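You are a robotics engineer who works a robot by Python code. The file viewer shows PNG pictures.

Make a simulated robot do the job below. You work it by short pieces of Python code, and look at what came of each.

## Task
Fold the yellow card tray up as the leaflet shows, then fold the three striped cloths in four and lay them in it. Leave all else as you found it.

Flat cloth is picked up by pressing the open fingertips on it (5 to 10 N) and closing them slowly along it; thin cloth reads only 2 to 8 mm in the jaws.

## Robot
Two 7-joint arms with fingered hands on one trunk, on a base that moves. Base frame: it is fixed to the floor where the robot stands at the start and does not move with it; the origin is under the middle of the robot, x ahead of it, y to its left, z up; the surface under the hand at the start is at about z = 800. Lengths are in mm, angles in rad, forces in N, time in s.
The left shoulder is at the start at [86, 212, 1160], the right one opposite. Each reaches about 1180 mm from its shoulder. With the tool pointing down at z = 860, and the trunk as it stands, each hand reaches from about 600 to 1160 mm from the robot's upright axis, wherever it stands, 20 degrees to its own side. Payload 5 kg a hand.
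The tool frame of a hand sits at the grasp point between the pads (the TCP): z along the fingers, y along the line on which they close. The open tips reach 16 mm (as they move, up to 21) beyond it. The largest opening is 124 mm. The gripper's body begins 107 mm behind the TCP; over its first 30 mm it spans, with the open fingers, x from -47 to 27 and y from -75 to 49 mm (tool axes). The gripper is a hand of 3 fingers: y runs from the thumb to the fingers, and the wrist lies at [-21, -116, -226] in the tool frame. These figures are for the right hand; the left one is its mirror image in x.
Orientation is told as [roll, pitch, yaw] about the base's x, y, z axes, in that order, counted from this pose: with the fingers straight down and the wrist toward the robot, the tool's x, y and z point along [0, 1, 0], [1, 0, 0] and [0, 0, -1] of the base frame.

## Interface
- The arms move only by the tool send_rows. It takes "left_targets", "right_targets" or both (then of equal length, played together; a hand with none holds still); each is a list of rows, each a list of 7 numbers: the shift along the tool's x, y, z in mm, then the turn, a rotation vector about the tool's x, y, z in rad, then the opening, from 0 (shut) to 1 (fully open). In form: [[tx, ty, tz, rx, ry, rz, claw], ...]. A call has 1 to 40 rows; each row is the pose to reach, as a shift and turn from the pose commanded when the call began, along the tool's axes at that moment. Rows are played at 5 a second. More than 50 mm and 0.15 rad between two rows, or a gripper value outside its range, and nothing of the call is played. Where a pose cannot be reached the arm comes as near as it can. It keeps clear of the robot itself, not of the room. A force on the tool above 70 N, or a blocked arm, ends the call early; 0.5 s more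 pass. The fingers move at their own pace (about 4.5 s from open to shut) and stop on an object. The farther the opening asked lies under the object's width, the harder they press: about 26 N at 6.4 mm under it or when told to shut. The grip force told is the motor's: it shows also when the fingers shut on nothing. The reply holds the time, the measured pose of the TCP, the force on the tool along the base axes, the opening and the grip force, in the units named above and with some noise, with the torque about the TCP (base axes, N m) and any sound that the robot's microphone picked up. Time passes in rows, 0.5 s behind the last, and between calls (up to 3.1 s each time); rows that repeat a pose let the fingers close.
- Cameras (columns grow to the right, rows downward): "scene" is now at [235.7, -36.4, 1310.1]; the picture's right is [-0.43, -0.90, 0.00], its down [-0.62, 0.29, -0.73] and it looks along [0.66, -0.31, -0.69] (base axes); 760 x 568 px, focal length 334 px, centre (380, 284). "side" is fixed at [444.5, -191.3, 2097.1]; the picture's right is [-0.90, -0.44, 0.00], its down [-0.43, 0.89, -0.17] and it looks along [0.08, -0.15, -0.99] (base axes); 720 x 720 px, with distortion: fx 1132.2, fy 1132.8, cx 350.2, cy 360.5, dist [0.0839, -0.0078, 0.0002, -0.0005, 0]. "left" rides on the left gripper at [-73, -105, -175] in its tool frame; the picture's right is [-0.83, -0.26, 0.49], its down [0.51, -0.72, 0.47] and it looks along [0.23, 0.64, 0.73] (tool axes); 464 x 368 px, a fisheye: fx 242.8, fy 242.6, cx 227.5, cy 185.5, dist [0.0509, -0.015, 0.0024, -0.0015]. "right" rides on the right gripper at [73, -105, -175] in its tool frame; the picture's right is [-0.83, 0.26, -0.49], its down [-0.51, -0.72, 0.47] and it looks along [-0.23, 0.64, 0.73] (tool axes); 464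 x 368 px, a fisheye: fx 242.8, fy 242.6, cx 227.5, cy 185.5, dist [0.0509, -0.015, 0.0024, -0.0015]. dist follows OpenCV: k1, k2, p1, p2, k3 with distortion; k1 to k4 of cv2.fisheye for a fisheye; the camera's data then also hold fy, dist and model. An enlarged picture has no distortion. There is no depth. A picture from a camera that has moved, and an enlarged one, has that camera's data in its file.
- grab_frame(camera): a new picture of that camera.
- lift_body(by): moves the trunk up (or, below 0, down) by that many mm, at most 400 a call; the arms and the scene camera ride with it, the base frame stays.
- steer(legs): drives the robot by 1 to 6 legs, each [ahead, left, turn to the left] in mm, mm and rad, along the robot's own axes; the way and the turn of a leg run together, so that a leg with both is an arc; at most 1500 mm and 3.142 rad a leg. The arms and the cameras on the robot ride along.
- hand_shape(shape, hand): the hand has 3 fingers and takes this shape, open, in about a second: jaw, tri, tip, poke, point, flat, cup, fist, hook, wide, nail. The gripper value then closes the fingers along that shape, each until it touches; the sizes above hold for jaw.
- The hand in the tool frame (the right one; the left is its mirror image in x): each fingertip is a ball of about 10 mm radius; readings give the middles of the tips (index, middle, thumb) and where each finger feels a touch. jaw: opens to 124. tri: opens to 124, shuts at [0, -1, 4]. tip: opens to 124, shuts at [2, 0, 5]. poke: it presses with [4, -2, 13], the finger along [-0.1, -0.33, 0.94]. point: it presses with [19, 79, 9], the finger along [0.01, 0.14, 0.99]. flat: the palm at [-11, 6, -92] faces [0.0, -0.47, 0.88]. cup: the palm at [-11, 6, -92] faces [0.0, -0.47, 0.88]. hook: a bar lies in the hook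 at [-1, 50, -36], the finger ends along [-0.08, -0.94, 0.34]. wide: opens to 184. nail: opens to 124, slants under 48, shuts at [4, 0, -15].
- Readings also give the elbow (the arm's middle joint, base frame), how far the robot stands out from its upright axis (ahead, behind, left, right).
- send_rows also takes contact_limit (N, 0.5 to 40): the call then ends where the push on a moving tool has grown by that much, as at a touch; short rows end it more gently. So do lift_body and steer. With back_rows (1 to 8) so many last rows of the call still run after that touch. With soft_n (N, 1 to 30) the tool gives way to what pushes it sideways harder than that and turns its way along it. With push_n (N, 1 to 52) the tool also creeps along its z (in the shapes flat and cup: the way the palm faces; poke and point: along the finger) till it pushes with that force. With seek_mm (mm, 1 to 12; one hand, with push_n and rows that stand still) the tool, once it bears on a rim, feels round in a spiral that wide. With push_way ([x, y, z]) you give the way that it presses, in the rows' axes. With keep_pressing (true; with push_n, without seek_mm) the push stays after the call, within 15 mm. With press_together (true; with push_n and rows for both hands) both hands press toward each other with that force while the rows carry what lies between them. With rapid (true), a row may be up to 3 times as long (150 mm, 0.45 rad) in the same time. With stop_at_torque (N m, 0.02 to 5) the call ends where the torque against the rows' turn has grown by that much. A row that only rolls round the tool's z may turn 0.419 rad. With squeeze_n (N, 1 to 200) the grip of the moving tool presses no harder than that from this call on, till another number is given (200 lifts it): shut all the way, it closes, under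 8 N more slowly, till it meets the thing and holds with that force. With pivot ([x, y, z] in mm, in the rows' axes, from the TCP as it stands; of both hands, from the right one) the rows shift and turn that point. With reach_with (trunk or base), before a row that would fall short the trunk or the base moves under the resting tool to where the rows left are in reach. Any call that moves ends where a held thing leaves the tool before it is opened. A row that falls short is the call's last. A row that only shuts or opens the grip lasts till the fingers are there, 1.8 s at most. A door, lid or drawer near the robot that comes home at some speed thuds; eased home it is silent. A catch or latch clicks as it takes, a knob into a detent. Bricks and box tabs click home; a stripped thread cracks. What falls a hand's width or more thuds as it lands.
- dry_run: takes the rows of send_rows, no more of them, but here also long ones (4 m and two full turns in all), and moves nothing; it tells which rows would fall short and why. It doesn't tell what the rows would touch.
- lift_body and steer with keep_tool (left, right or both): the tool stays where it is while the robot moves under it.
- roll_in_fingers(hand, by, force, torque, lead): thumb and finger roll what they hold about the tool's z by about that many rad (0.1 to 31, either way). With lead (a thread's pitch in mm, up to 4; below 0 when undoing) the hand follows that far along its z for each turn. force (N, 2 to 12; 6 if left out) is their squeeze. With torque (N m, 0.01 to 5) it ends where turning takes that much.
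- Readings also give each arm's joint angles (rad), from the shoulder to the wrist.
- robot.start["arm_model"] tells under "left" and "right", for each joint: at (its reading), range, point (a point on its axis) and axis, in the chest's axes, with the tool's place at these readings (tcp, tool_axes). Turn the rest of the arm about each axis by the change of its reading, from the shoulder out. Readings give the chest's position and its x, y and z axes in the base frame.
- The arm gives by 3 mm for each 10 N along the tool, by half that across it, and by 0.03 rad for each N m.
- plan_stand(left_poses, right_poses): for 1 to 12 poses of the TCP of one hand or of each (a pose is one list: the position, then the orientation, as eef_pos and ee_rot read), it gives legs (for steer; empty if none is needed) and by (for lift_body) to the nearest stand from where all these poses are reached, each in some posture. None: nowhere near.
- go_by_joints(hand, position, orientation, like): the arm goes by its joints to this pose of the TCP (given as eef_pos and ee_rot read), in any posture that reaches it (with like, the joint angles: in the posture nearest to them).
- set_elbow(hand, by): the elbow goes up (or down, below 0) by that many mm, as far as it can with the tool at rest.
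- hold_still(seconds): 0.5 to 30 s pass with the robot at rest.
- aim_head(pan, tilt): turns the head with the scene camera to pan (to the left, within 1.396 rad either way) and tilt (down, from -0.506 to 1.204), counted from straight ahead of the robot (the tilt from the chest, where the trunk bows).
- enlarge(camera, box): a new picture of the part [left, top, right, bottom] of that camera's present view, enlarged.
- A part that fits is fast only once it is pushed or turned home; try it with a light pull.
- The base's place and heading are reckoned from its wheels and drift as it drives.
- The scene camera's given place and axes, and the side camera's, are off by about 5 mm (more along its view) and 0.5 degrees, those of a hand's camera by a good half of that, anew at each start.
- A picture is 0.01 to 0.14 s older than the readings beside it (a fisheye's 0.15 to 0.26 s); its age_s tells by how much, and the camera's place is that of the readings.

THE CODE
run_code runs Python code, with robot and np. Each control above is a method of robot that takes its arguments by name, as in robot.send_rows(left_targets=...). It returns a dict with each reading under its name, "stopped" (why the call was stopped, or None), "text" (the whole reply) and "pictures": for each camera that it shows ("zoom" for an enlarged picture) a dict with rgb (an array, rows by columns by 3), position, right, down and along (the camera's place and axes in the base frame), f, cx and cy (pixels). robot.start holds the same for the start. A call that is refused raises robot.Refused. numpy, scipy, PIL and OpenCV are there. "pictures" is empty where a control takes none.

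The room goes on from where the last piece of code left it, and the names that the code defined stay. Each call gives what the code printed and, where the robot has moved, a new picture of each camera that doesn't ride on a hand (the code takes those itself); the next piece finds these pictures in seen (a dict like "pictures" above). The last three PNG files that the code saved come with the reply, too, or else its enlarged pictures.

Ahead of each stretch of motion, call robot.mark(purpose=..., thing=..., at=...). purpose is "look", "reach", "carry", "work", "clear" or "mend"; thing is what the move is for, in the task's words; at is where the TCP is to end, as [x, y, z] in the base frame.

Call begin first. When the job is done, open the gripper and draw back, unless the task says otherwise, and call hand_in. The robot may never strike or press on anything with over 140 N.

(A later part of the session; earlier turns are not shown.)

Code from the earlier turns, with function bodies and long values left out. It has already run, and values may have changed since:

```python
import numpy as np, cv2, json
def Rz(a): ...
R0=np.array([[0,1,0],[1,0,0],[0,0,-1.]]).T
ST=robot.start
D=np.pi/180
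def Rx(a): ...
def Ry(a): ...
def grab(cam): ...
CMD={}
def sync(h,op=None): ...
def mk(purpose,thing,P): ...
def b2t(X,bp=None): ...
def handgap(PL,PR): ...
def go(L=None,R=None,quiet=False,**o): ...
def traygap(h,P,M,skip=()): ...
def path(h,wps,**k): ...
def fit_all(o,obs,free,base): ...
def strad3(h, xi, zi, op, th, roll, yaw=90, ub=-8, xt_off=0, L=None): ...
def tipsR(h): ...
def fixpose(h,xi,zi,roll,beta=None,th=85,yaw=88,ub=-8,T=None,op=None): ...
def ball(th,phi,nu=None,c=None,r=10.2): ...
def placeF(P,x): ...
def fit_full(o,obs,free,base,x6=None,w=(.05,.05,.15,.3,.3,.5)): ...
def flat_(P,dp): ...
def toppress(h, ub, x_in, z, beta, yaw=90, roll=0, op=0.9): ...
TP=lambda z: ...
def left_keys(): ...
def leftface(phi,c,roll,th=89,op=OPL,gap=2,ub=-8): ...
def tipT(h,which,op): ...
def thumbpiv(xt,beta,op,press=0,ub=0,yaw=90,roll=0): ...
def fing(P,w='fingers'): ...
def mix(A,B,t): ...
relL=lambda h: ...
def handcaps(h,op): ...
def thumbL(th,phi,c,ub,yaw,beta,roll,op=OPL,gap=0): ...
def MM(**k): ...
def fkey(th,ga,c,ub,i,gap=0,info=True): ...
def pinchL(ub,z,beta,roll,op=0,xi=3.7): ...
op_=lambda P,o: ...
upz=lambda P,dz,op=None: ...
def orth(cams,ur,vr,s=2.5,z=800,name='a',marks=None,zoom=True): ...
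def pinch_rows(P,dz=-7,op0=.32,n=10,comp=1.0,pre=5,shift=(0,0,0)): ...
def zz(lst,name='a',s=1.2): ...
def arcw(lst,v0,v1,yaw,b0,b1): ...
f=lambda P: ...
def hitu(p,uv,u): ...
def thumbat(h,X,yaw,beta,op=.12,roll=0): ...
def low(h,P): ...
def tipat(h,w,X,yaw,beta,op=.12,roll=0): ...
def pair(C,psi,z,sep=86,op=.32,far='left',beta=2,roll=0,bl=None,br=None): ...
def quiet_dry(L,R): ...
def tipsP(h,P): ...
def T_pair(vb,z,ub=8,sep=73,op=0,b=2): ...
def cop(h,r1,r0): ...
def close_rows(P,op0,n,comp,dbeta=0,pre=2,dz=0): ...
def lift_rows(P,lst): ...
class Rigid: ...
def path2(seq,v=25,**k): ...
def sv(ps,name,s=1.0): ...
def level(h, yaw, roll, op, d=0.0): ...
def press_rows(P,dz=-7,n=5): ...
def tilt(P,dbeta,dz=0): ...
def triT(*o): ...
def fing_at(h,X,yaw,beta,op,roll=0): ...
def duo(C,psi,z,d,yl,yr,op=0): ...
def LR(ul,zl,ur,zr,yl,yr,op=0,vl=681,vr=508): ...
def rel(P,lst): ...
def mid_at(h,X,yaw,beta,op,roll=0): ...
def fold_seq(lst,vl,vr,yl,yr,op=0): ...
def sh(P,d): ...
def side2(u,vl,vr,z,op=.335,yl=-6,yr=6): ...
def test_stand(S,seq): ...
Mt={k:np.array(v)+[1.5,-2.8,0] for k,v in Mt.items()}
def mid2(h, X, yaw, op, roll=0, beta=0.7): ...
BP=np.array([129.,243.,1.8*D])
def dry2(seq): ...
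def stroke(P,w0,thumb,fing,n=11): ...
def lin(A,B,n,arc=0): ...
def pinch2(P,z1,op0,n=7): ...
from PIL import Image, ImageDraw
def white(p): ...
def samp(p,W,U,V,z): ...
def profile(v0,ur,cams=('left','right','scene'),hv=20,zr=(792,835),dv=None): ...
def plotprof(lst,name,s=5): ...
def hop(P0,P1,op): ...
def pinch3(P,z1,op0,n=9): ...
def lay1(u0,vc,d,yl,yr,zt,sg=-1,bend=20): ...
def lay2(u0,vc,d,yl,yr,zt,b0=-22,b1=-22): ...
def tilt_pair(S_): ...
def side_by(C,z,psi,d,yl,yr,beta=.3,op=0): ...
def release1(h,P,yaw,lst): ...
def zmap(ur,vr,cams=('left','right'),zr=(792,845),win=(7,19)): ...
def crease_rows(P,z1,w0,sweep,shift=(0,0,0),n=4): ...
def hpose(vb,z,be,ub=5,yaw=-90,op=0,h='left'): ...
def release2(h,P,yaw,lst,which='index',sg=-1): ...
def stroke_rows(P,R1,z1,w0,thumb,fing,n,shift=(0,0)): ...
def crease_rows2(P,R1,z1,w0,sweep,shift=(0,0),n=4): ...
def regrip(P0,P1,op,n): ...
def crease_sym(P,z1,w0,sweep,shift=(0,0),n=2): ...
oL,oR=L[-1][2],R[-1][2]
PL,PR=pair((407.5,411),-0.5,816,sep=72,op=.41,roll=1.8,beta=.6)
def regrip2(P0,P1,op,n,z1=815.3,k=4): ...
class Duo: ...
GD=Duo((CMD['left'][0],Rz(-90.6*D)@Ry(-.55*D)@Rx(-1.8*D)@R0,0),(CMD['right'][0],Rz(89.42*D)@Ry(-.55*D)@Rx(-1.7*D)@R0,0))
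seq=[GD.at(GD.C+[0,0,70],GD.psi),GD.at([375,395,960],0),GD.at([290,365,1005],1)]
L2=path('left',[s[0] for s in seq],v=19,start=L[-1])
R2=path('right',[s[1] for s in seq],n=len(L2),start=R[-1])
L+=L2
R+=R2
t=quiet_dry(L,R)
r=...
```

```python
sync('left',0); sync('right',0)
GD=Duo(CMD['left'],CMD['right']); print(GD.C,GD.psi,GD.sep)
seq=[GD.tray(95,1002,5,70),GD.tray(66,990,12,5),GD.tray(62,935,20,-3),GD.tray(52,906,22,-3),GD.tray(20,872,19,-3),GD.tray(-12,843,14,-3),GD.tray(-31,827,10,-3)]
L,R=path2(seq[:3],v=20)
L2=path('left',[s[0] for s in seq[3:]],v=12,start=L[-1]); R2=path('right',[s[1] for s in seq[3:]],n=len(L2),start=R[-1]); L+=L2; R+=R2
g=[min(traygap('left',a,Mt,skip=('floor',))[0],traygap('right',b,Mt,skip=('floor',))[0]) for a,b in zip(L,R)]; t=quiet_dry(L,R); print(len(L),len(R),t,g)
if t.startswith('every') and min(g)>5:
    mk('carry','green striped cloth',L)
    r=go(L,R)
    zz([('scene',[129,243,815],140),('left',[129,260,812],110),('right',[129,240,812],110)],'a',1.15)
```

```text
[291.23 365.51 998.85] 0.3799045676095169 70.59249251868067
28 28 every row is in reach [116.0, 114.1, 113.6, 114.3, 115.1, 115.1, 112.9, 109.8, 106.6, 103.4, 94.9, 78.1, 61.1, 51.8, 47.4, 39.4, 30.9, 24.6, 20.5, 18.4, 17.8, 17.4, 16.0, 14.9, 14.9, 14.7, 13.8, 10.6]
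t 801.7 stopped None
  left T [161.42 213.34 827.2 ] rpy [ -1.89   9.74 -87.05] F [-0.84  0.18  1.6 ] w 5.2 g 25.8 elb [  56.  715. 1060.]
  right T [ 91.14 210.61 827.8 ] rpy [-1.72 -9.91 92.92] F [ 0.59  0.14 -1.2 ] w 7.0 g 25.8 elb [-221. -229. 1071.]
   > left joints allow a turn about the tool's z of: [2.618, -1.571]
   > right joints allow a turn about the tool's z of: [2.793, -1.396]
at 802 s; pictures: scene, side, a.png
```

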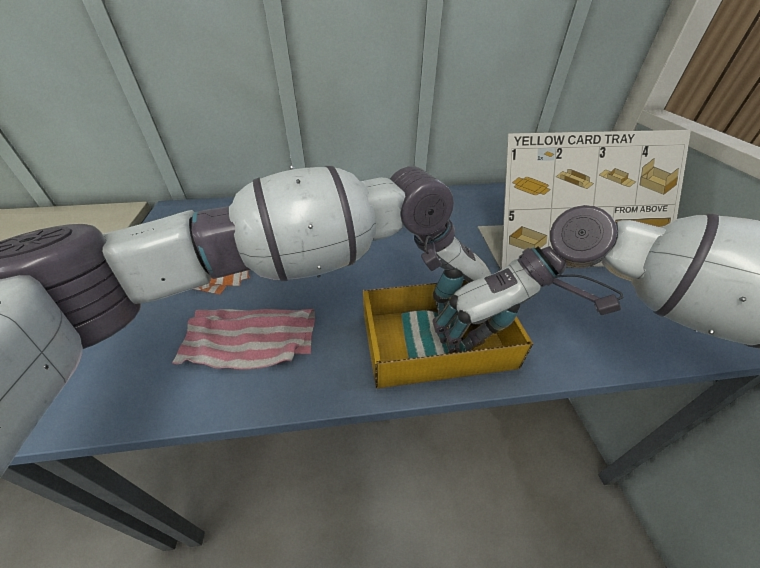

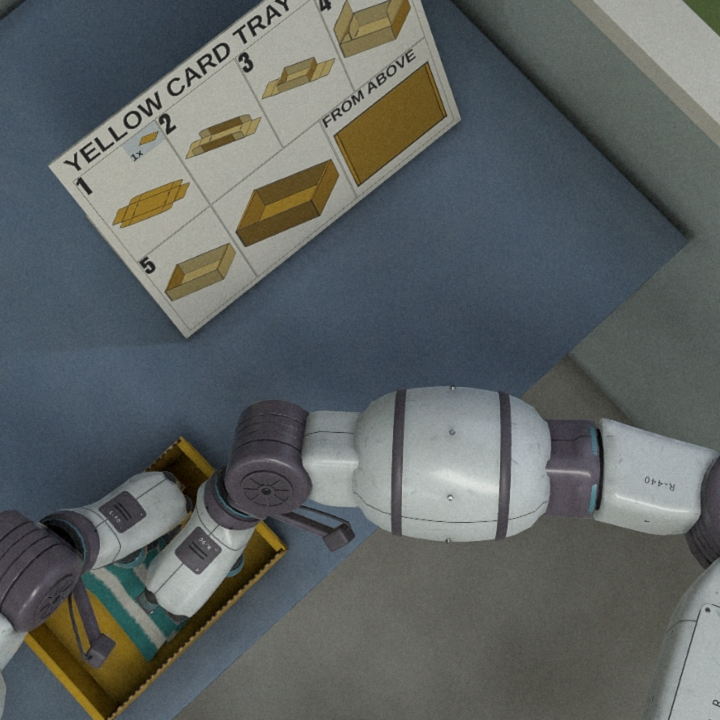

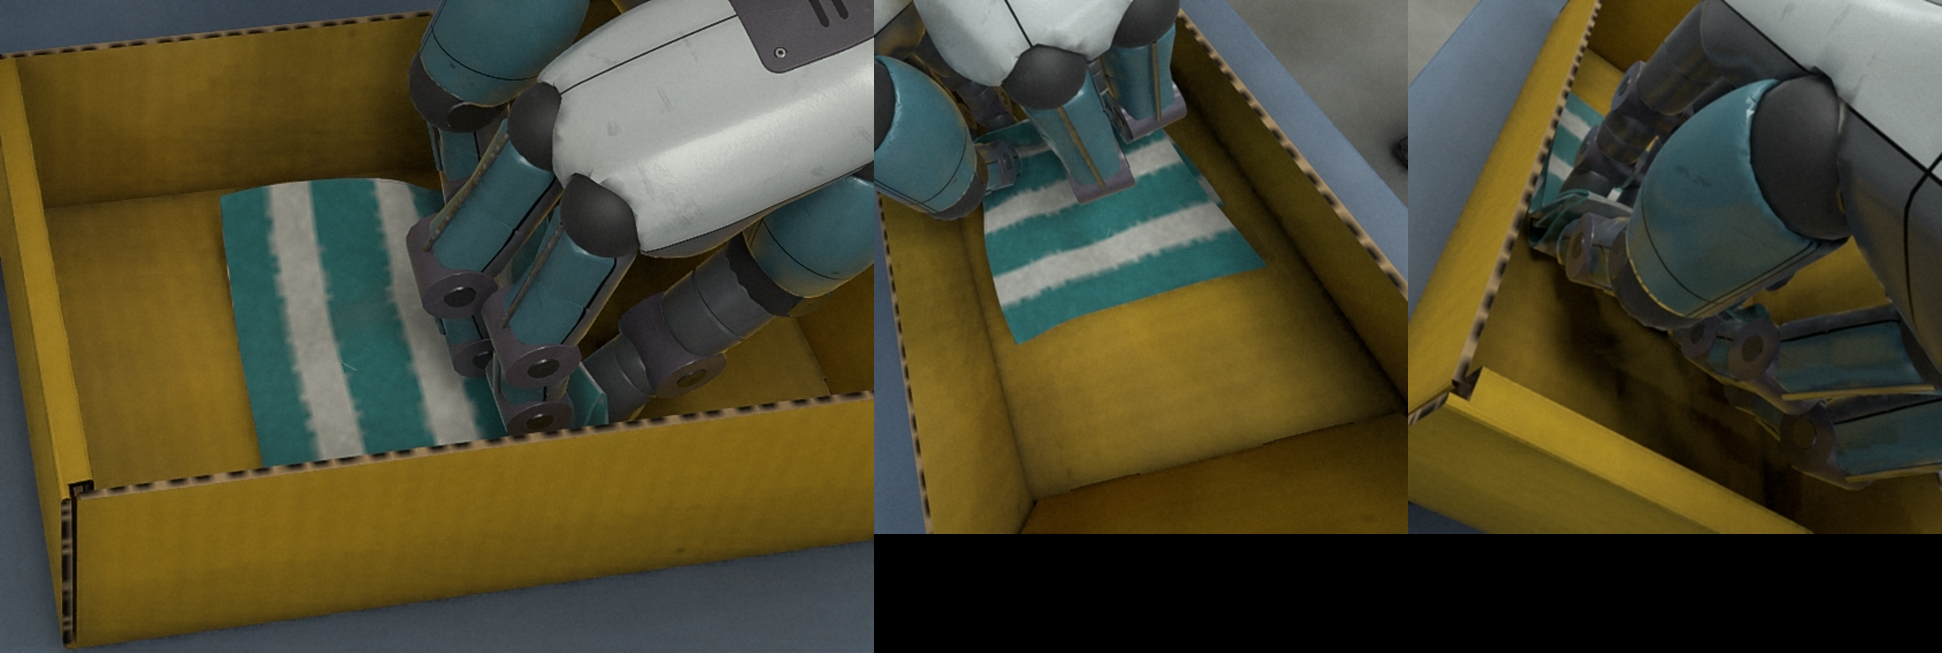

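```python
zz([('right',[150,205,810],55),('right',[80,215,812],45),('left',[180,290,806],45),('left',[70,285,806],45)],'a',1.0)
zz([('scene',[185,280,810],55),('side',[129,260,810],110)],'b',1.1)
```

```text
at 802 s; pictures: a.png, b.png
```

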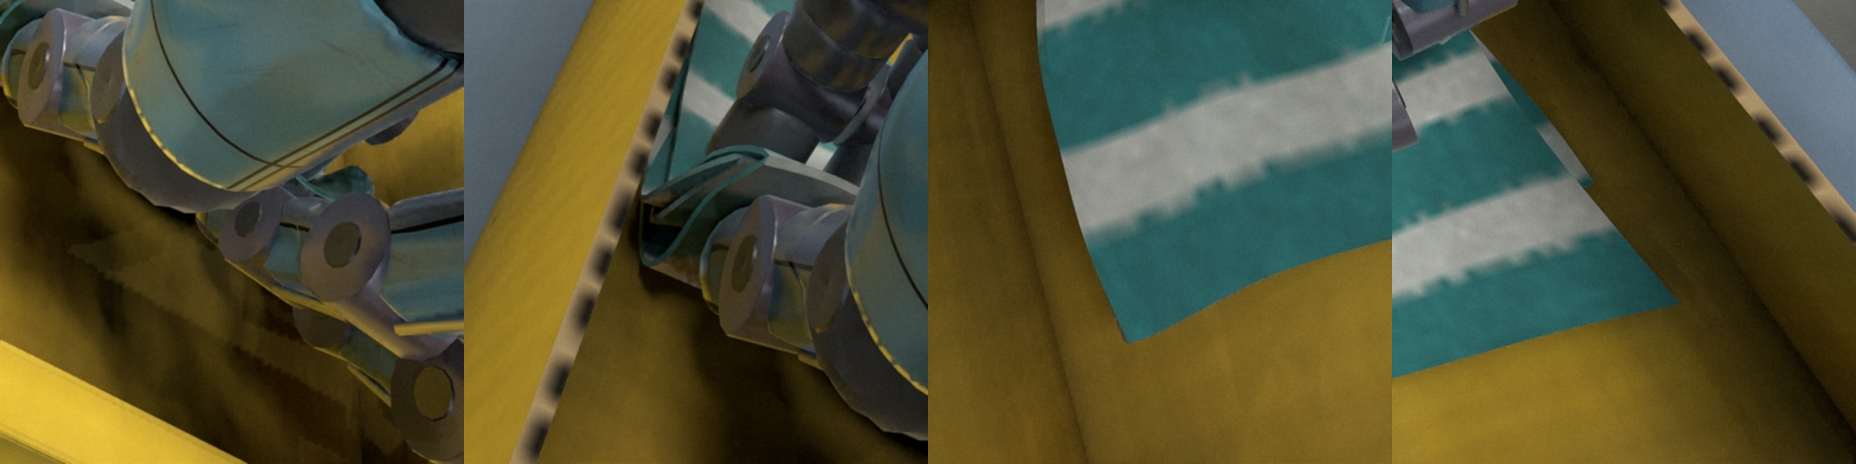

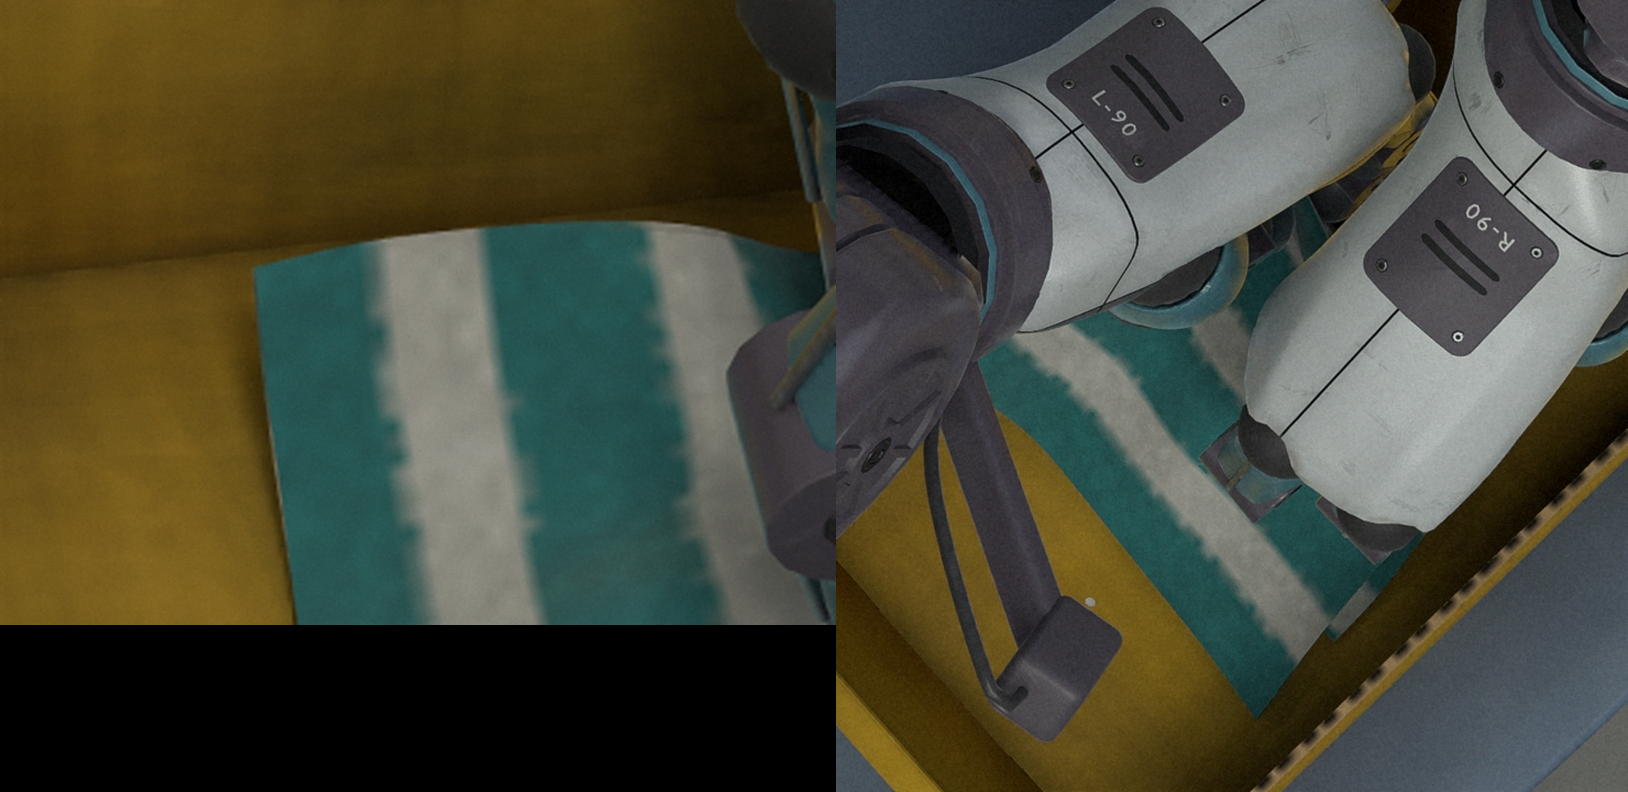

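```python
print(BP)
zz([('scene',[129,243,810],170),('side',[129,243,810],170)],'a',1.0)
Image.fromarray(np.hstack([grab('left')['rgb'],grab('right')['rgb']])).resize((1392,552)).save('b.png')
```

```text
[129.   243.     0.03]
at 802 s; pictures: a.png, b.png
```

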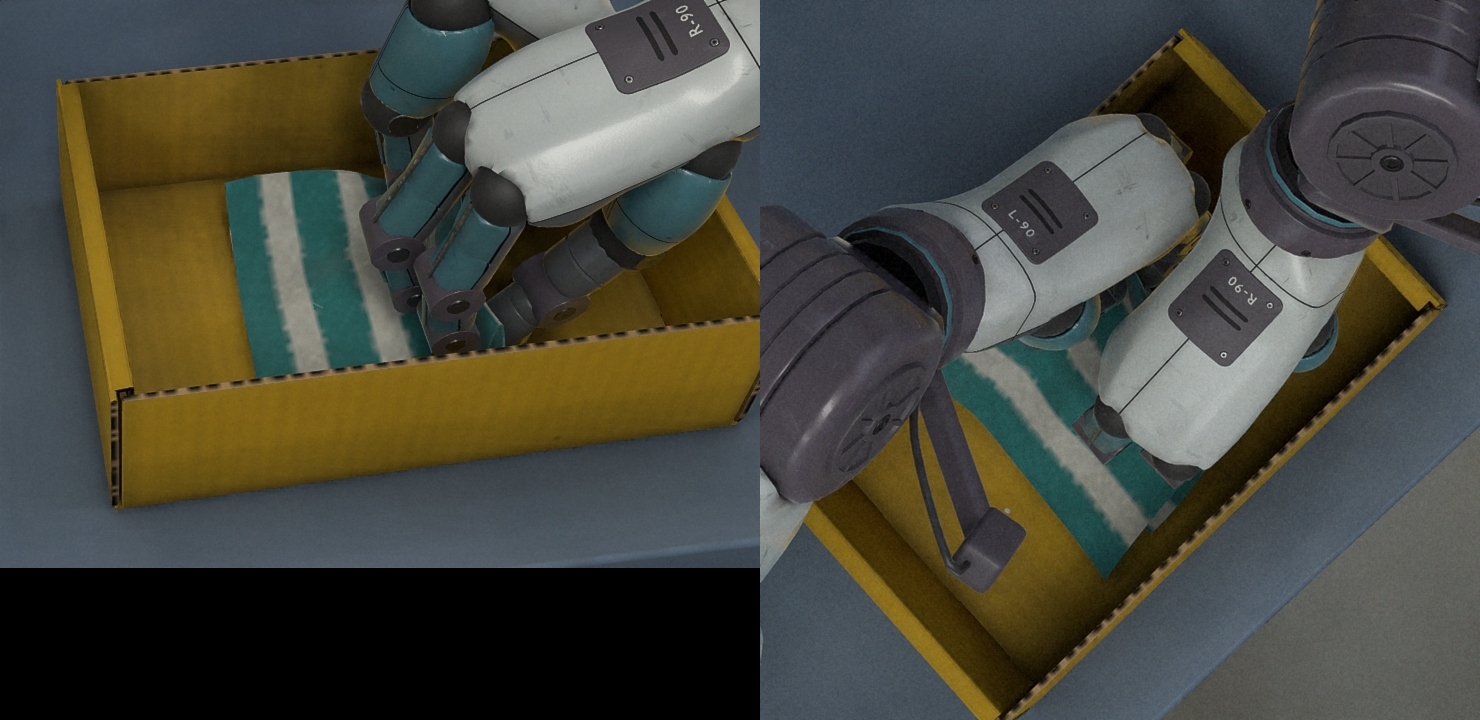

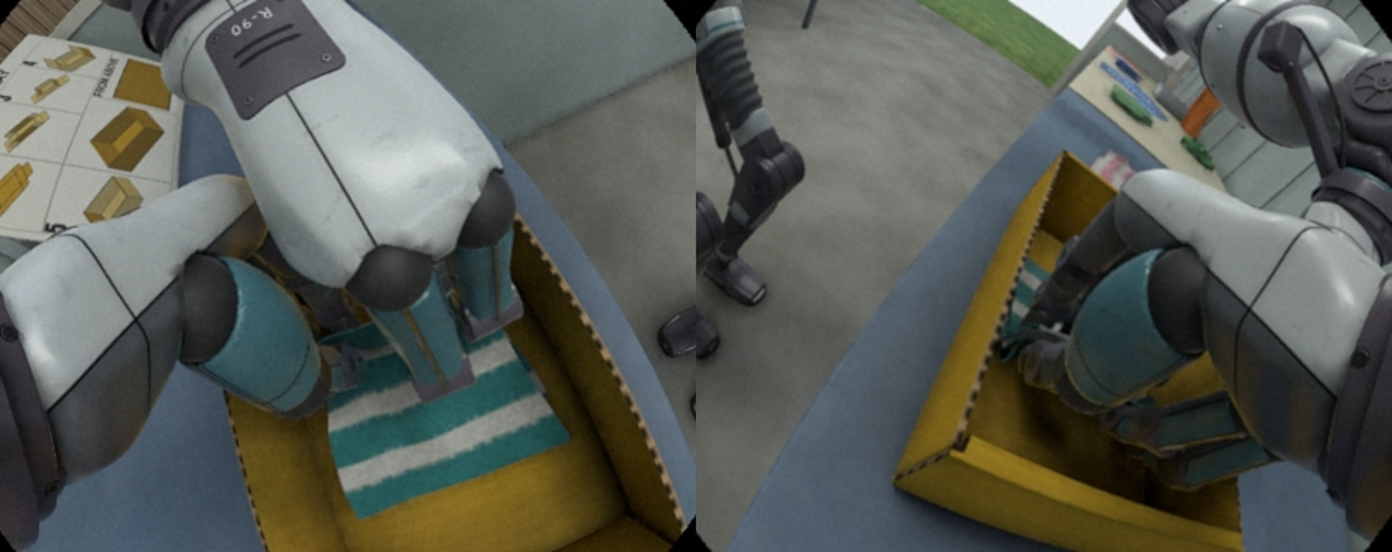

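```python
def duo_release(DU,P0,lst,sg=1,psi=1.8):
    # sg=+1: cloth trails to +v (trailing tips: left thumb, right fingers)
    tr={'left':'thumb' if sg>0 else 'index','right':'index' if sg>0 else 'thumb'}
    n=np.array([-np.sin(psi*D),np.cos(psi*D),0])
    out=[]
    for dv,dz,op,tau in lst:
        A=DU.at([0,0,0],psi,tau*sg,op); row=[]
        for h,P,a in zip(('left','right'),P0,A):
            t0=P[0]+P[1]@tipT(h,tr[h],.05)
            row.append((t0-sg*n*dv+[0,0,dz]-a[1]@tipT(h,tr[h],op),a[1],op))
        out.append(tuple(row))
    return out
P0=(CMD['left'],CMD['right'])
lst=[(0,0,.10,10),(0,0,.17,9),(1,1,.24,7),(3,3,.30,5),(4,8,.33,3),(4,20,.33,1),(2,40,.33,0),(0,65,.33,0),(0,95,.3,0)]
seq=duo_release(GD,P0,lst)
for s in seq:
    print(s[0][0].round(),s[1][0].round(),handgap(*s),traygap('left',s[0],Mt,('base',)),traygap('right',s[1],Mt,('base',)),[t.round() for t in tipsP('left',s[0])][::2],[t.round() for t in tipsP('right',s[1])][::2])
print(Mt.keys())
print(dry2(seq))
```

```text
[162. 210. 827.] [ 92. 208. 827.] (np.float64(15.0), 'palm', 'palm') (8.7, 'middle2', 'floor') (6.8, 'thumb1', 'Rin') [array([154., 194., 820.]), array([161., 227., 826.])] [array([ 82., 224., 825.]), array([ 93., 192., 820.])]
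[163. 206. 827.] [ 92. 204. 826.] (np.float64(15.0), 'palm', 'palm') (4.1, 'middle0', 'Rin') (3.2, 'thumb1', 'Rin') [array([155., 186., 819.]), array([161., 227., 826.])] [array([ 82., 224., 825.]), array([ 93., 183., 820.])]
[163. 201. 828.] [ 92. 198. 828.] (np.float64(15.0), 'palm', 'palm') (-1.7, 'middle0', 'Rin') (0.7, 'thumb1', 'Rtop') [array([155., 176., 821.]), array([161., 226., 827.])] [array([ 82., 223., 826.]), array([ 94., 174., 821.])]
[163. 195. 831.] [ 93. 193. 830.] (np.float64(15.0), 'palm', 'palm') (-7.6, 'middle0', 'Rin') (0.4, 'thumb1', 'Rtop') [array([156., 167., 824.]), array([162., 224., 829.])] [array([ 82., 221., 828.]), array([ 94., 164., 824.])]
[163. 192. 837.] [ 93. 190. 836.] (np.float64(15.0), 'palm', 'palm') (-8.5, 'middle0', 'Rin') (4.0, 'thumb2', 'Rtop') [array([156., 162., 831.]), array([162., 223., 834.])] [array([ 83., 220., 833.]), array([ 94., 159., 831.])]
[163. 192. 850.] [ 93. 190. 849.] (np.float64(15.0), 'palm', 'palm') (0.7, 'middle1', 'Rin') (9.4, 'thumb2', 'Rin') [array([156., 162., 845.]), array([162., 223., 846.])] [array([ 83., 220., 845.]), array([ 94., 159., 845.])]
[163. 194. 870.] [ 93. 192. 870.] (np.float64(15.0), 'palm', 'palm') (12.0, 'middle1', 'Rtop') (19.3, 'thumb2', 'Rtop') [array([156., 164., 866.]), array([162., 225., 866.])] [array([ 82., 222., 865.]), array([ 94., 161., 866.])]
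[163. 196. 895.] [ 93. 194. 895.] (np.float64(15.0), 'palm', 'palm') (26.4, 'middle2', 'far') (27.6, 'index2', 'near') [array([156., 166., 891.]), array([161., 227., 891.])] [array([ 82., 224., 890.]), array([ 94., 163., 891.])]
[163. 198. 925.] [ 92. 196. 925.] (np.float64(15.0), 'palm', 'palm') (46.8, 'middle2', 'far') (47.5, 'index2', 'near') [array([156., 169., 921.]), array([161., 227., 921.])] [array([ 82., 224., 920.]), array([ 94., 167., 921.])]
dict_keys(['floor', 'far', 'farL', 'farR', 'near', 'nearL', 'nearR', 'L', 'Ltop', 'Lin', 'Lslot1', 'Lslot-1', 'R', 'Rtop', 'Rin', 'Rslot1', 'Rslot-1'])
every row is in reach
at 802 s; pictures: scene, side
```

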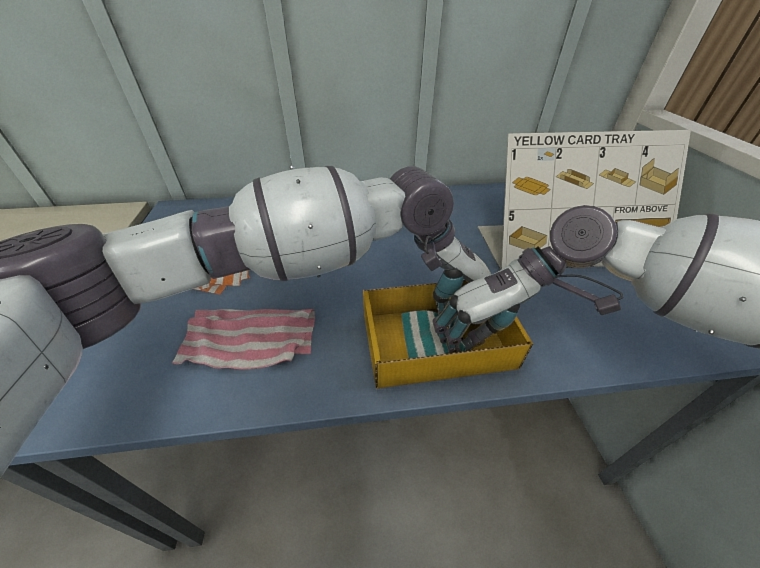

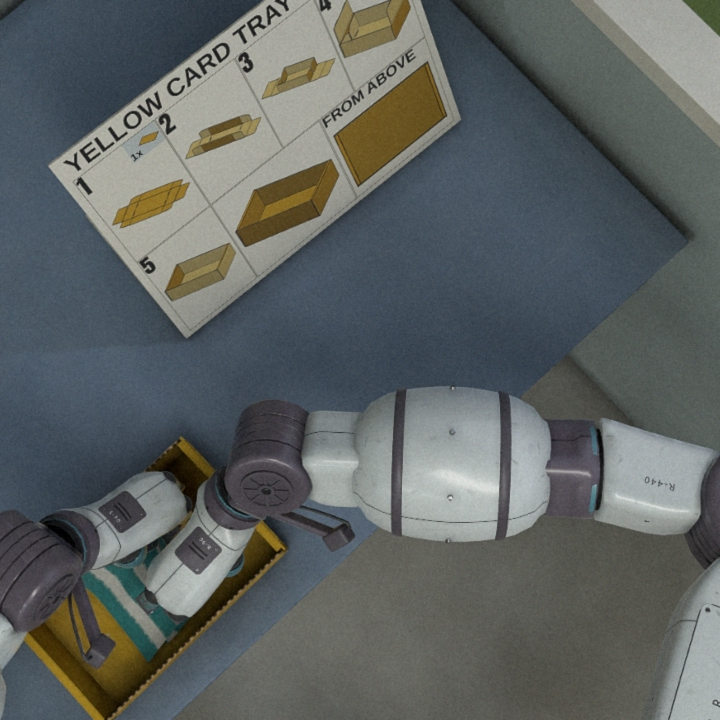

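```python
lst=[(0,0,.09,9),(0,0,.16,6),(1,1,.22,3),(3,3,.26,0),(5,8,.28,-2),(5,20,.28,-2),(3,40,.28,-1),(0,65,.28,0),(0,95,.28,0)]
seq=duo_release(GD,P0,lst)
for s in seq:
    print(s[0][0].round(),s[1][0].round(),handgap(*s),traygap('left',s[0],Mt,('floor',)),traygap('right',s[1],Mt,('floor',)),[t.round() for t in tipsP('left',s[0])][::2],[t.round() for t in tipsP('right',s[1])][::2])
```

```text
[162. 211. 827.] [ 92. 208. 827.] (np.float64(15.0), 'palm', 'palm') (10.9, 'middle0', 'Rin') (8.6, 'thumb1', 'Rin') [array([154., 196., 820.]), array([161., 227., 826.])] [array([ 82., 224., 825.]), array([ 93., 193., 821.])]
[163. 206. 828.] [ 92. 204. 828.] (np.float64(15.0), 'palm', 'palm') (6.7, 'middle0', 'Rin') (7.7, 'thumb1', 'Rtop') [array([155., 187., 821.]), array([161., 227., 826.])] [array([ 82., 224., 825.]), array([ 93., 184., 822.])]
[163. 202. 830.] [ 92. 200. 830.] (np.float64(15.0), 'palm', 'palm') (2.6, 'middle0', 'Rin') (8.3, 'thumb1', 'Rin') [array([155., 178., 824.]), array([161., 226., 827.])] [array([ 82., 223., 826.]), array([ 94., 176., 824.])]
[163. 198. 833.] [ 92. 196. 833.] (np.float64(15.0), 'palm', 'palm') (-0.3, 'middle0', 'Rtop') (11.2, 'thumb1', 'Rin') [array([156., 171., 829.]), array([162., 224., 829.])] [array([ 82., 221., 828.]), array([ 94., 169., 829.])]
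[163. 195. 839.] [ 93. 193. 839.] (np.float64(15.0), 'palm', 'palm') (1.8, 'middle0', 'Rin') (12.6, 'thumb2', 'Rin') [array([156., 167., 836.]), array([162., 222., 834.])] [array([ 83., 219., 833.]), array([ 94., 164., 836.])]
[163. 195. 851.] [ 93. 193. 851.] (np.float64(15.0), 'palm', 'palm') (7.3, 'middle1', 'Rin') (15.5, 'thumb2', 'Rtop') [array([156., 167., 848.]), array([162., 222., 846.])] [array([ 83., 219., 845.]), array([ 94., 164., 848.])]
[163. 196. 871.] [ 92. 194. 870.] (np.float64(15.0), 'palm', 'palm') (16.4, 'middle1', 'Rin') (23.4, 'thumb2', 'Rtop') [array([156., 169., 867.]), array([162., 224., 866.])] [array([ 82., 221., 865.]), array([ 94., 166., 867.])]
[163. 199. 895.] [ 92. 197. 895.] (np.float64(15.0), 'palm', 'palm') (26.5, 'middle2', 'far') (27.6, 'index2', 'near') [array([156., 172., 891.]), array([161., 227., 891.])] [array([ 82., 224., 890.]), array([ 94., 169., 891.])]
[163. 199. 925.] [ 92. 197. 925.] (np.float64(15.0), 'palm', 'palm') (46.8, 'middle2', 'far') (47.5, 'index2', 'near') [array([156., 172., 921.]), array([161., 227., 921.])] [array([ 82., 224., 920.]), array([ 94., 169., 921.])]
at 802 s; pictures: none, as the robot has not moved
```

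```python
lstR=[(0,0,.09,9),(0,0,.16,6),(1,1,.22,4),(3,3,.27,1),(5,8,.28,0),(5,20,.28,-1),(3,40,.28,-1),(0,65,.28,0),(0,95,.28,0)]
lstL=[(0,0,.09,8),(0,0,.16,4),(1,1,.22,-1),(3,2,.26,-5),(5,7,.28,-6),(5,20,.28,-4),(3,40,.28,-1),(0,65,.28,0),(0,95,.28,0)]
sL=[s[0] for s in duo_release(GD,P0,lstL)]; sR=[s[1] for s in duo_release(GD,P0,lstR)]
seq=list(zip(sL,sR))
for s in seq: print(handgap(*s),traygap('left',s[0],Mt,('floor',)),traygap('right',s[1],Mt,('floor',)))
# fingers need about 0.45 s per 0.1 of opening: stretch the first steps
def stretch(seq,P0,ns):
    L=[];R=[];a=P0
    for s,n in zip(seq,ns):
        L+=lin(a[0],s[0],n); R+=lin(a[1],s[1],n); a=s
    return L,R
L,R=stretch(seq,P0,[2,2,2,1,1,1,1,1,1])
print(len(L),quiet_dry(L,R))
assert min(traygap('left',p,Mt,('floor',))[0] for p in L)>3
mk('clear','green striped cloth',L); go(L,R)
zz([('scene',[129,243,810],170),('side',[129,243,810],170)],'a',1.0)
Image.fromarray(np.hstack([grab('left')['rgb'],grab('right')['rgb']])).resize((1392,552)).save('b.png')
```

```text
(np.float64(15.4), 'palm', 'palm') (11.5, 'middle0', 'Rin') (8.6, 'thumb1', 'Rin')
(np.float64(15.9), 'palm', 'palm') (8.0, 'middle0', 'Rin') (7.7, 'thumb1', 'Rtop')
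(np.float64(15.0), 'palm', 'palm') (5.7, 'middle0', 'Rtop') (6.6, 'thumb1', 'Rtop')
(np.float64(14.7), 'palm', 'palm') (6.0, 'middle0', 'Rin') (8.9, 'thumb1', 'Rtop')
(np.float64(14.7), 'palm', 'palm') (7.2, 'middle1', 'Rtop') (10.6, 'thumb2', 'Rin')
(np.float64(16.0), 'palm', 'palm') (9.7, 'middle1', 'Rtop') (14.5, 'thumb2', 'Rtop')
(np.float64(15.0), 'palm', 'palm') (16.4, 'middle1', 'Rin') (23.4, 'thumb2', 'Rtop')
(np.float64(15.0), 'palm', 'palm') (26.5, 'middle2', 'far') (27.6, 'index2', 'near')
(np.float64(15.0), 'palm', 'palm') (46.8, 'middle2', 'far') (47.5, 'index2', 'near')
12 every row is in reach
t 804.7 stopped None
  left T [161.64 199.84 925.3 ] rpy [ -1.78  -0.29 -86.99] F [-0.26  0.11 -0.3 ] w 34.2 g 0.0 elb [  56.  736. 1083.]
  right T [ 91.15 197.35 925.9 ] rpy [-1.72  0.23 92.8 ] F [-0.72 -0.09 -1.3 ] w 33.3 g 0.0 elb [-203. -226. 1109.]
   > left joints allow a turn about the tool's z of: [2.618, -1.571]
   > right joints allow a turn about the tool's z of: [2.793, -1.396]
at 805 s; pictures: scene, side, a.png, b.png
```

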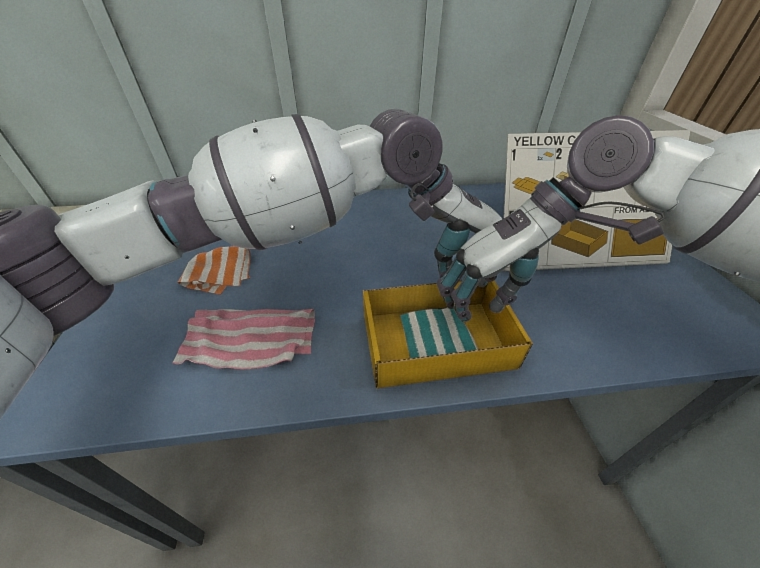

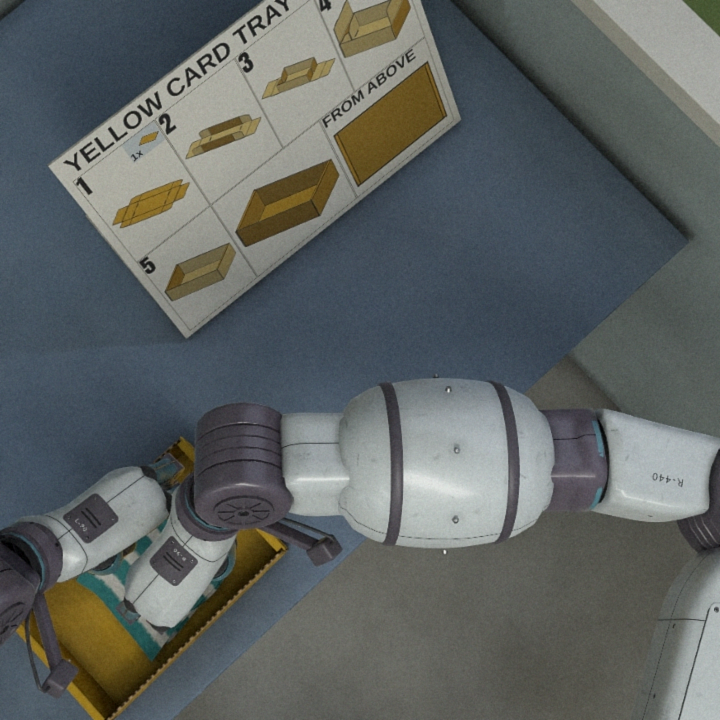

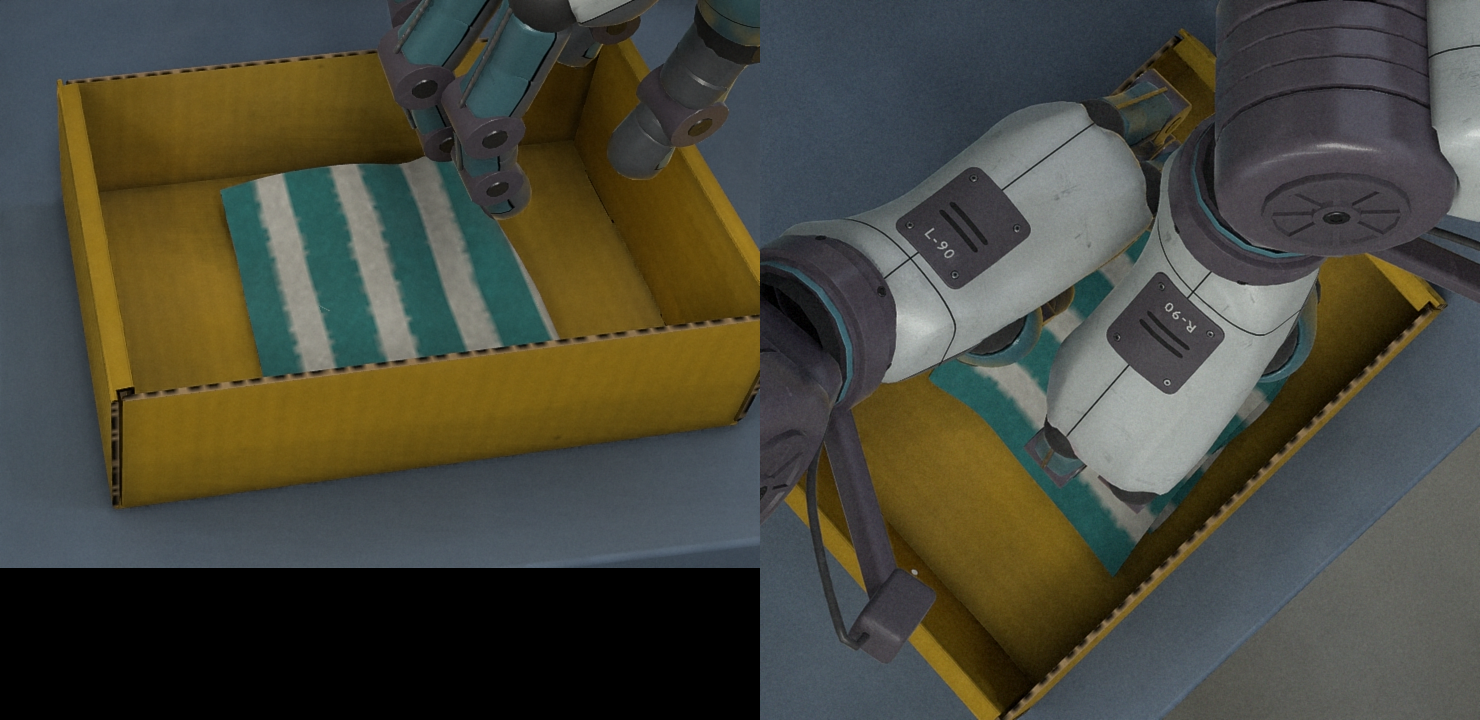

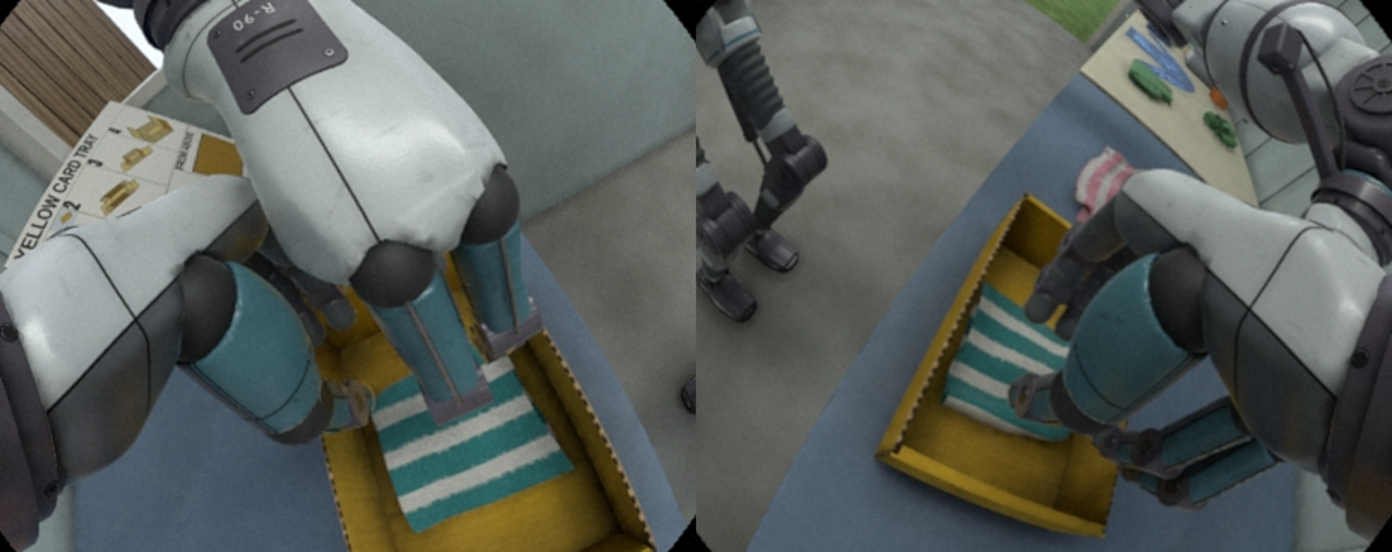

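```python
zz([('scene',[375,690,805],120),('scene',[185,605,805],170)],'a',1.1)
orth(['scene'],(60,500),(440,820),s=2.5,z=803,name='b')
print(ST['text'][:1500])
```

```text
t: 804.7
left_eef_pos: [636.5, -150.0, 925.3]
left_ee_rot: [-0.031, -0.005, -1.922]
left_ft_force: [-0.2, 0.2, -0.3]
left_wrist_torque: [-0.03, -0.01, 0.01]
left_width: 34.2
left_finger_force: 0.0
left_shape: wide
left_fingertips: [[-8.3, 27.4, 5.1], [16.2, 26.6, 4.9], [0.4, -28.2, 2.9]]
left_joint angles: [1.958, 0.302, -1.37, 1.684, 1.557, -1.096, -0.176]
left_elbow: [750.0, 384.9, 1082.9]
right_eef_pos: [570.7, -124.6, 925.9]
right_ee_rot: [-0.03, 0.004, 1.216]
right_ft_force: [-0.7, 0.2, -1.3]
right_wrist_torque: [0.07, -0.12, -0.04]
right_width: 33.3
right_finger_force: 0.0
right_shape: wide
right_fingertips: [[9.1, 26.8, 6.0], [-15.5, 26.6, 4.9], [-0.3, -28.5, 3.8]]
right_joint angles: [1.841, 1.19, -1.237, 2.072, 1.943, -1.197, -0.833]
right_elbow: [133.9, -398.9, 1108.7]
left joints allow a turn about the tool's z of: [2.618, -1.571]
right joints allow a turn about the tool's z of: [2.793, -1.396]
trunk travel left (down, up): [-351.0, 212.0]
robot x, y, heading: [119.8, 307.6, -0.408]
stands out: [740.0, 280.0, 400.0, 730.0]
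chest position: [184.6, 279.2, 1169.6]
chest axes: [[0.7757, -0.3322, -0.5366], [0.3937, 0.9192, 0.0], [0.4933, -0.2113, 0.8438]]
head pan, tilt: [-0.12, 0.75]
at 805 s; pictures: a.png, b.png
```

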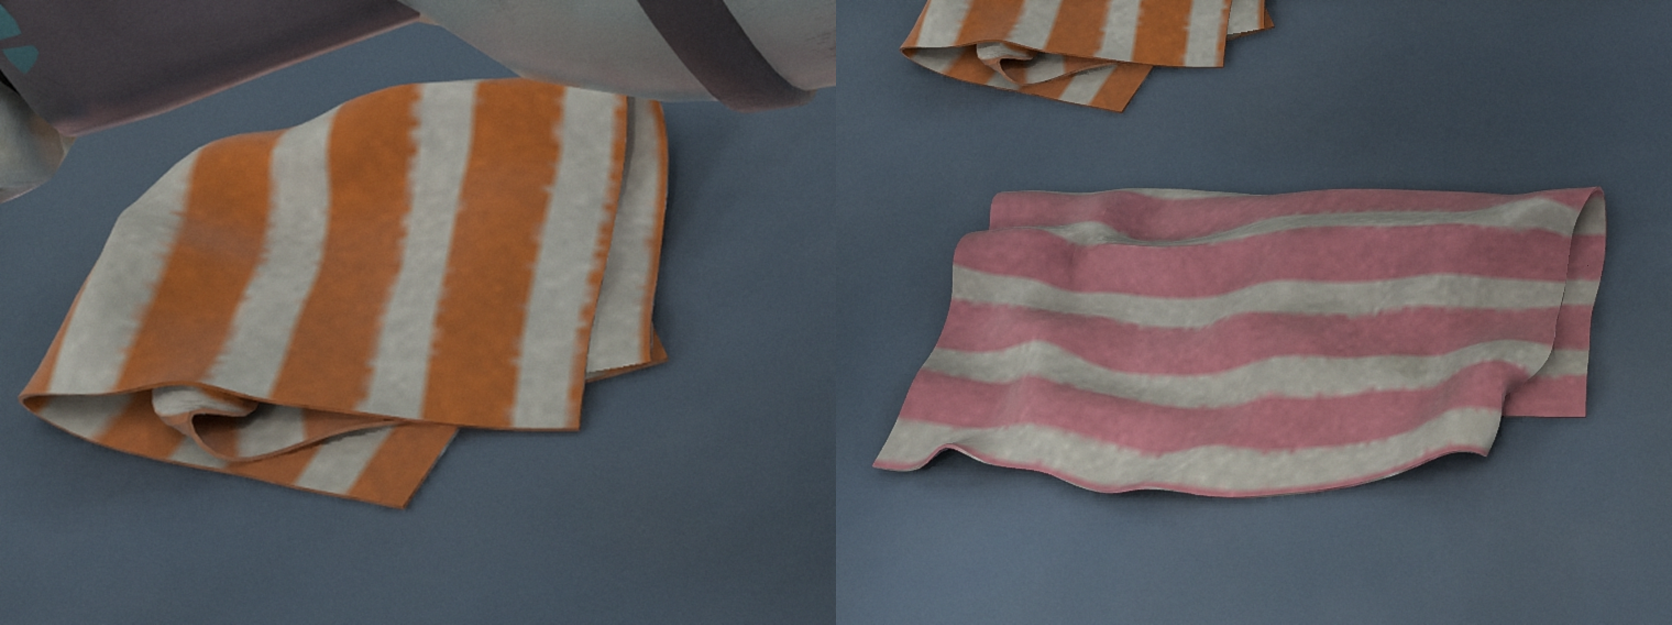

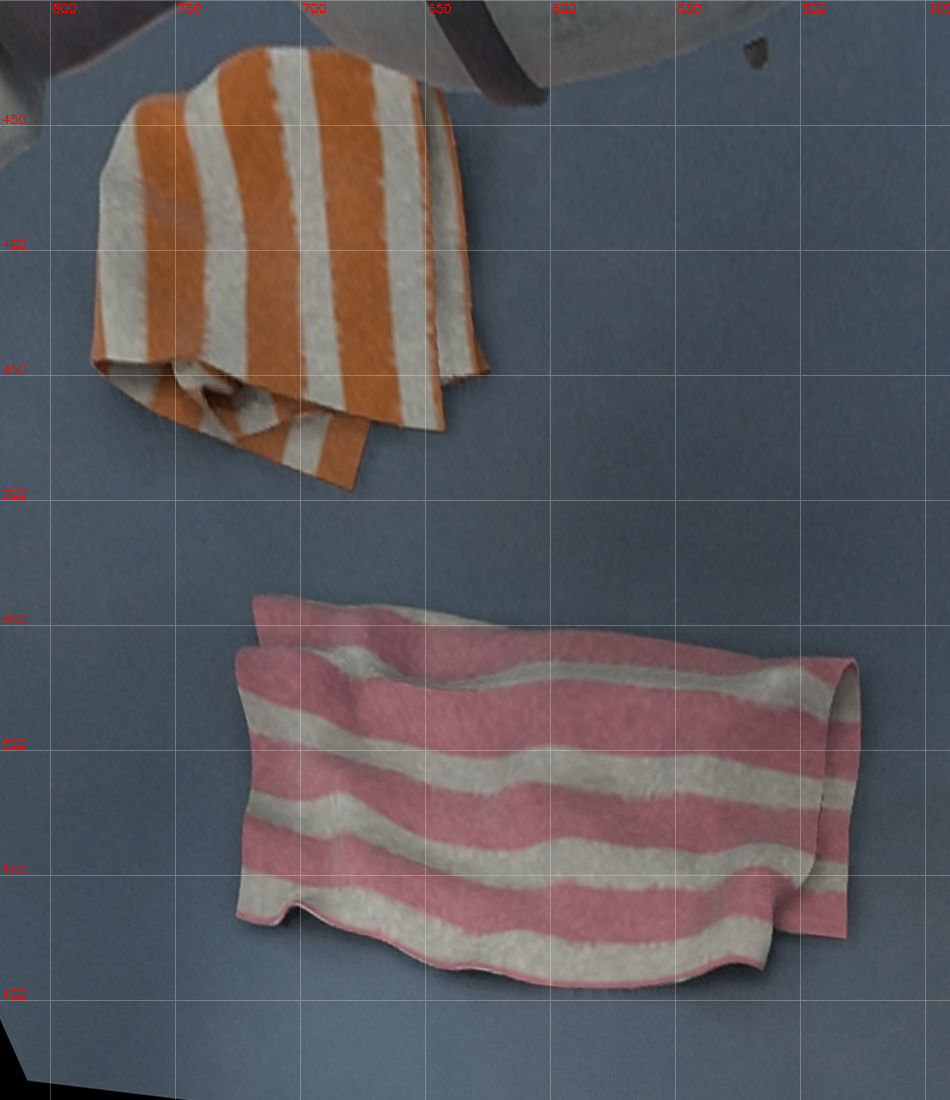

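```python
import linecache,types
fs=[(f.__code__.co_filename,n) for n,f in list(globals().items()) if isinstance(f,types.FunctionType) and f.__globals__ is globals()]
from collections import defaultdict
dd=defaultdict(list)
for a,b in fs: dd[a].append(b)
for k,v in dd.items(): print(k,v)
```

```text
code211 ['sv']
code3 ['ray', 'hit', 'proj', 'tri', 'f']
code5 ['Rz', 'T2B', 'B2T', 'ortho']
code7 ['eul2R', 'R2eul', 'pose', 'tips', 'zoomat', 'mark']
code8 ['up']
code9 ['corr']
code31 ['cc']
code29 ['hitv', 'wall_angle']
code10 ['fk', 'chest']
code12 ['Rx', 'Ry', 'ori', 'ik', 'margin', 'at', 'sols']
code112 ['tipT', 'thumbpiv', 'fing']
code13 ['upd', 'show', 'leg_to']
code38 ['tray', 'earpre']
code14 ['place', 'overlay', 'side_fix', 'grab', 'zoomT']
code15 ['px', 'fitB']
code16 ['meas', 'sync', 'W', 'ang', 'pad', 'kw', 'dry', 'mk', 'b2t']
code40 ['path', 'steps']
code44 ['rows', 'drag']
code22 ['go', 'resync_line']
code17 ['toC', 'frC']
code122 ['handcaps']
code18 ['spheres', 'handgap', 'jpose']
code27 ['farpose', 'rock']
code23 ['look']
code30 ['hold_pose', 'bet']
code26 ['pitch_about', 'carry']
code34 ['nearpose', 'traygap']
code37 ['orthoB', 'sel']
<string> ['_path']
code41 ['earpose', 'earrows']
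code43 ['fit6', 'place6']
code45 ['hold2', 'earL', '_tipT0']
code49 ['earR']
code52 ['ontool']
code53 ['mirror', 'Oe', 'slerp', 'flapframe', '_hc0']
code57 ['solve_end', 'endkeys', 'approachR']
code54 ['endpose', 'tablegap']
code60 ['straddle']
code63 ['T3']
code64 ['arcpt', 'arcpose']
code268 ['rel']
code69 ['fit_end']
code73 ['strad2', 'edgekey']
code74 ['fingercaps', 'gap2', 'notch']
code75 ['adj']
code76 ['fit_all']
code77 ['strad3']
code79 ['tipsR', 'fixpose', 'ball']
code98 ['placeF', 'fit_full']
code101 ['flat_']
code102 ['toppress']
code103 ['TP']
code108 ['left_keys']
code110 ['leftface']
code113 ['mix']
code115 ['relL']
code132 ['thumbL', 'MM']
code140 ['fkey']
code148 ['pinchL']
code153 ['op_']
code160 ['upz']
code162 ['orth']
code163 ['pinch_rows']
code164 ['zz']
code167 ['arcw']
code175 ['hitu']
code177 ['thumbat']
code178 ['low']
code179 ['tipat']
code181 ['pair', 'quiet_dry']
code203 ['tipsP', 'T_pair']
code206 ['cop']
code207 ['close_rows']
code209 ['lift_rows']
code210 ['path2']
code218 ['level']
code219 ['press_rows']
code220 ['tilt']
code249 ['triT']
code259 ['fing_at']
code262 ['duo']
code267 ['LR']
code269 ['mid_at']
code273 ['fold_seq']
code282 ['sh', 'side2', 'test_stand']
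code287 ['mid2']
code288 ['dry2']
code292 ['stroke']
code294 ['lin']
code298 ['pinch2']
code301 ['white', 'samp', 'profile', 'plotprof']
code302 ['hop']
code303 ['pinch3']
code311 ['side_by', 'lay2', 'tilt_pair']
code310 ['lay1']
code313 ['release1']
code314 ['zmap']
code316 ['crease_rows']
code321 ['hpose']
code323 ['release2']
code326 ['stroke_rows']
code328 ['crease_rows2']
code329 ['regrip']
code334 ['crease_sym']
code335 ['regrip2']
code341 ['duo_release']
code343 ['stretch']
at 805 s; pictures: none, as the robot has not moved
```

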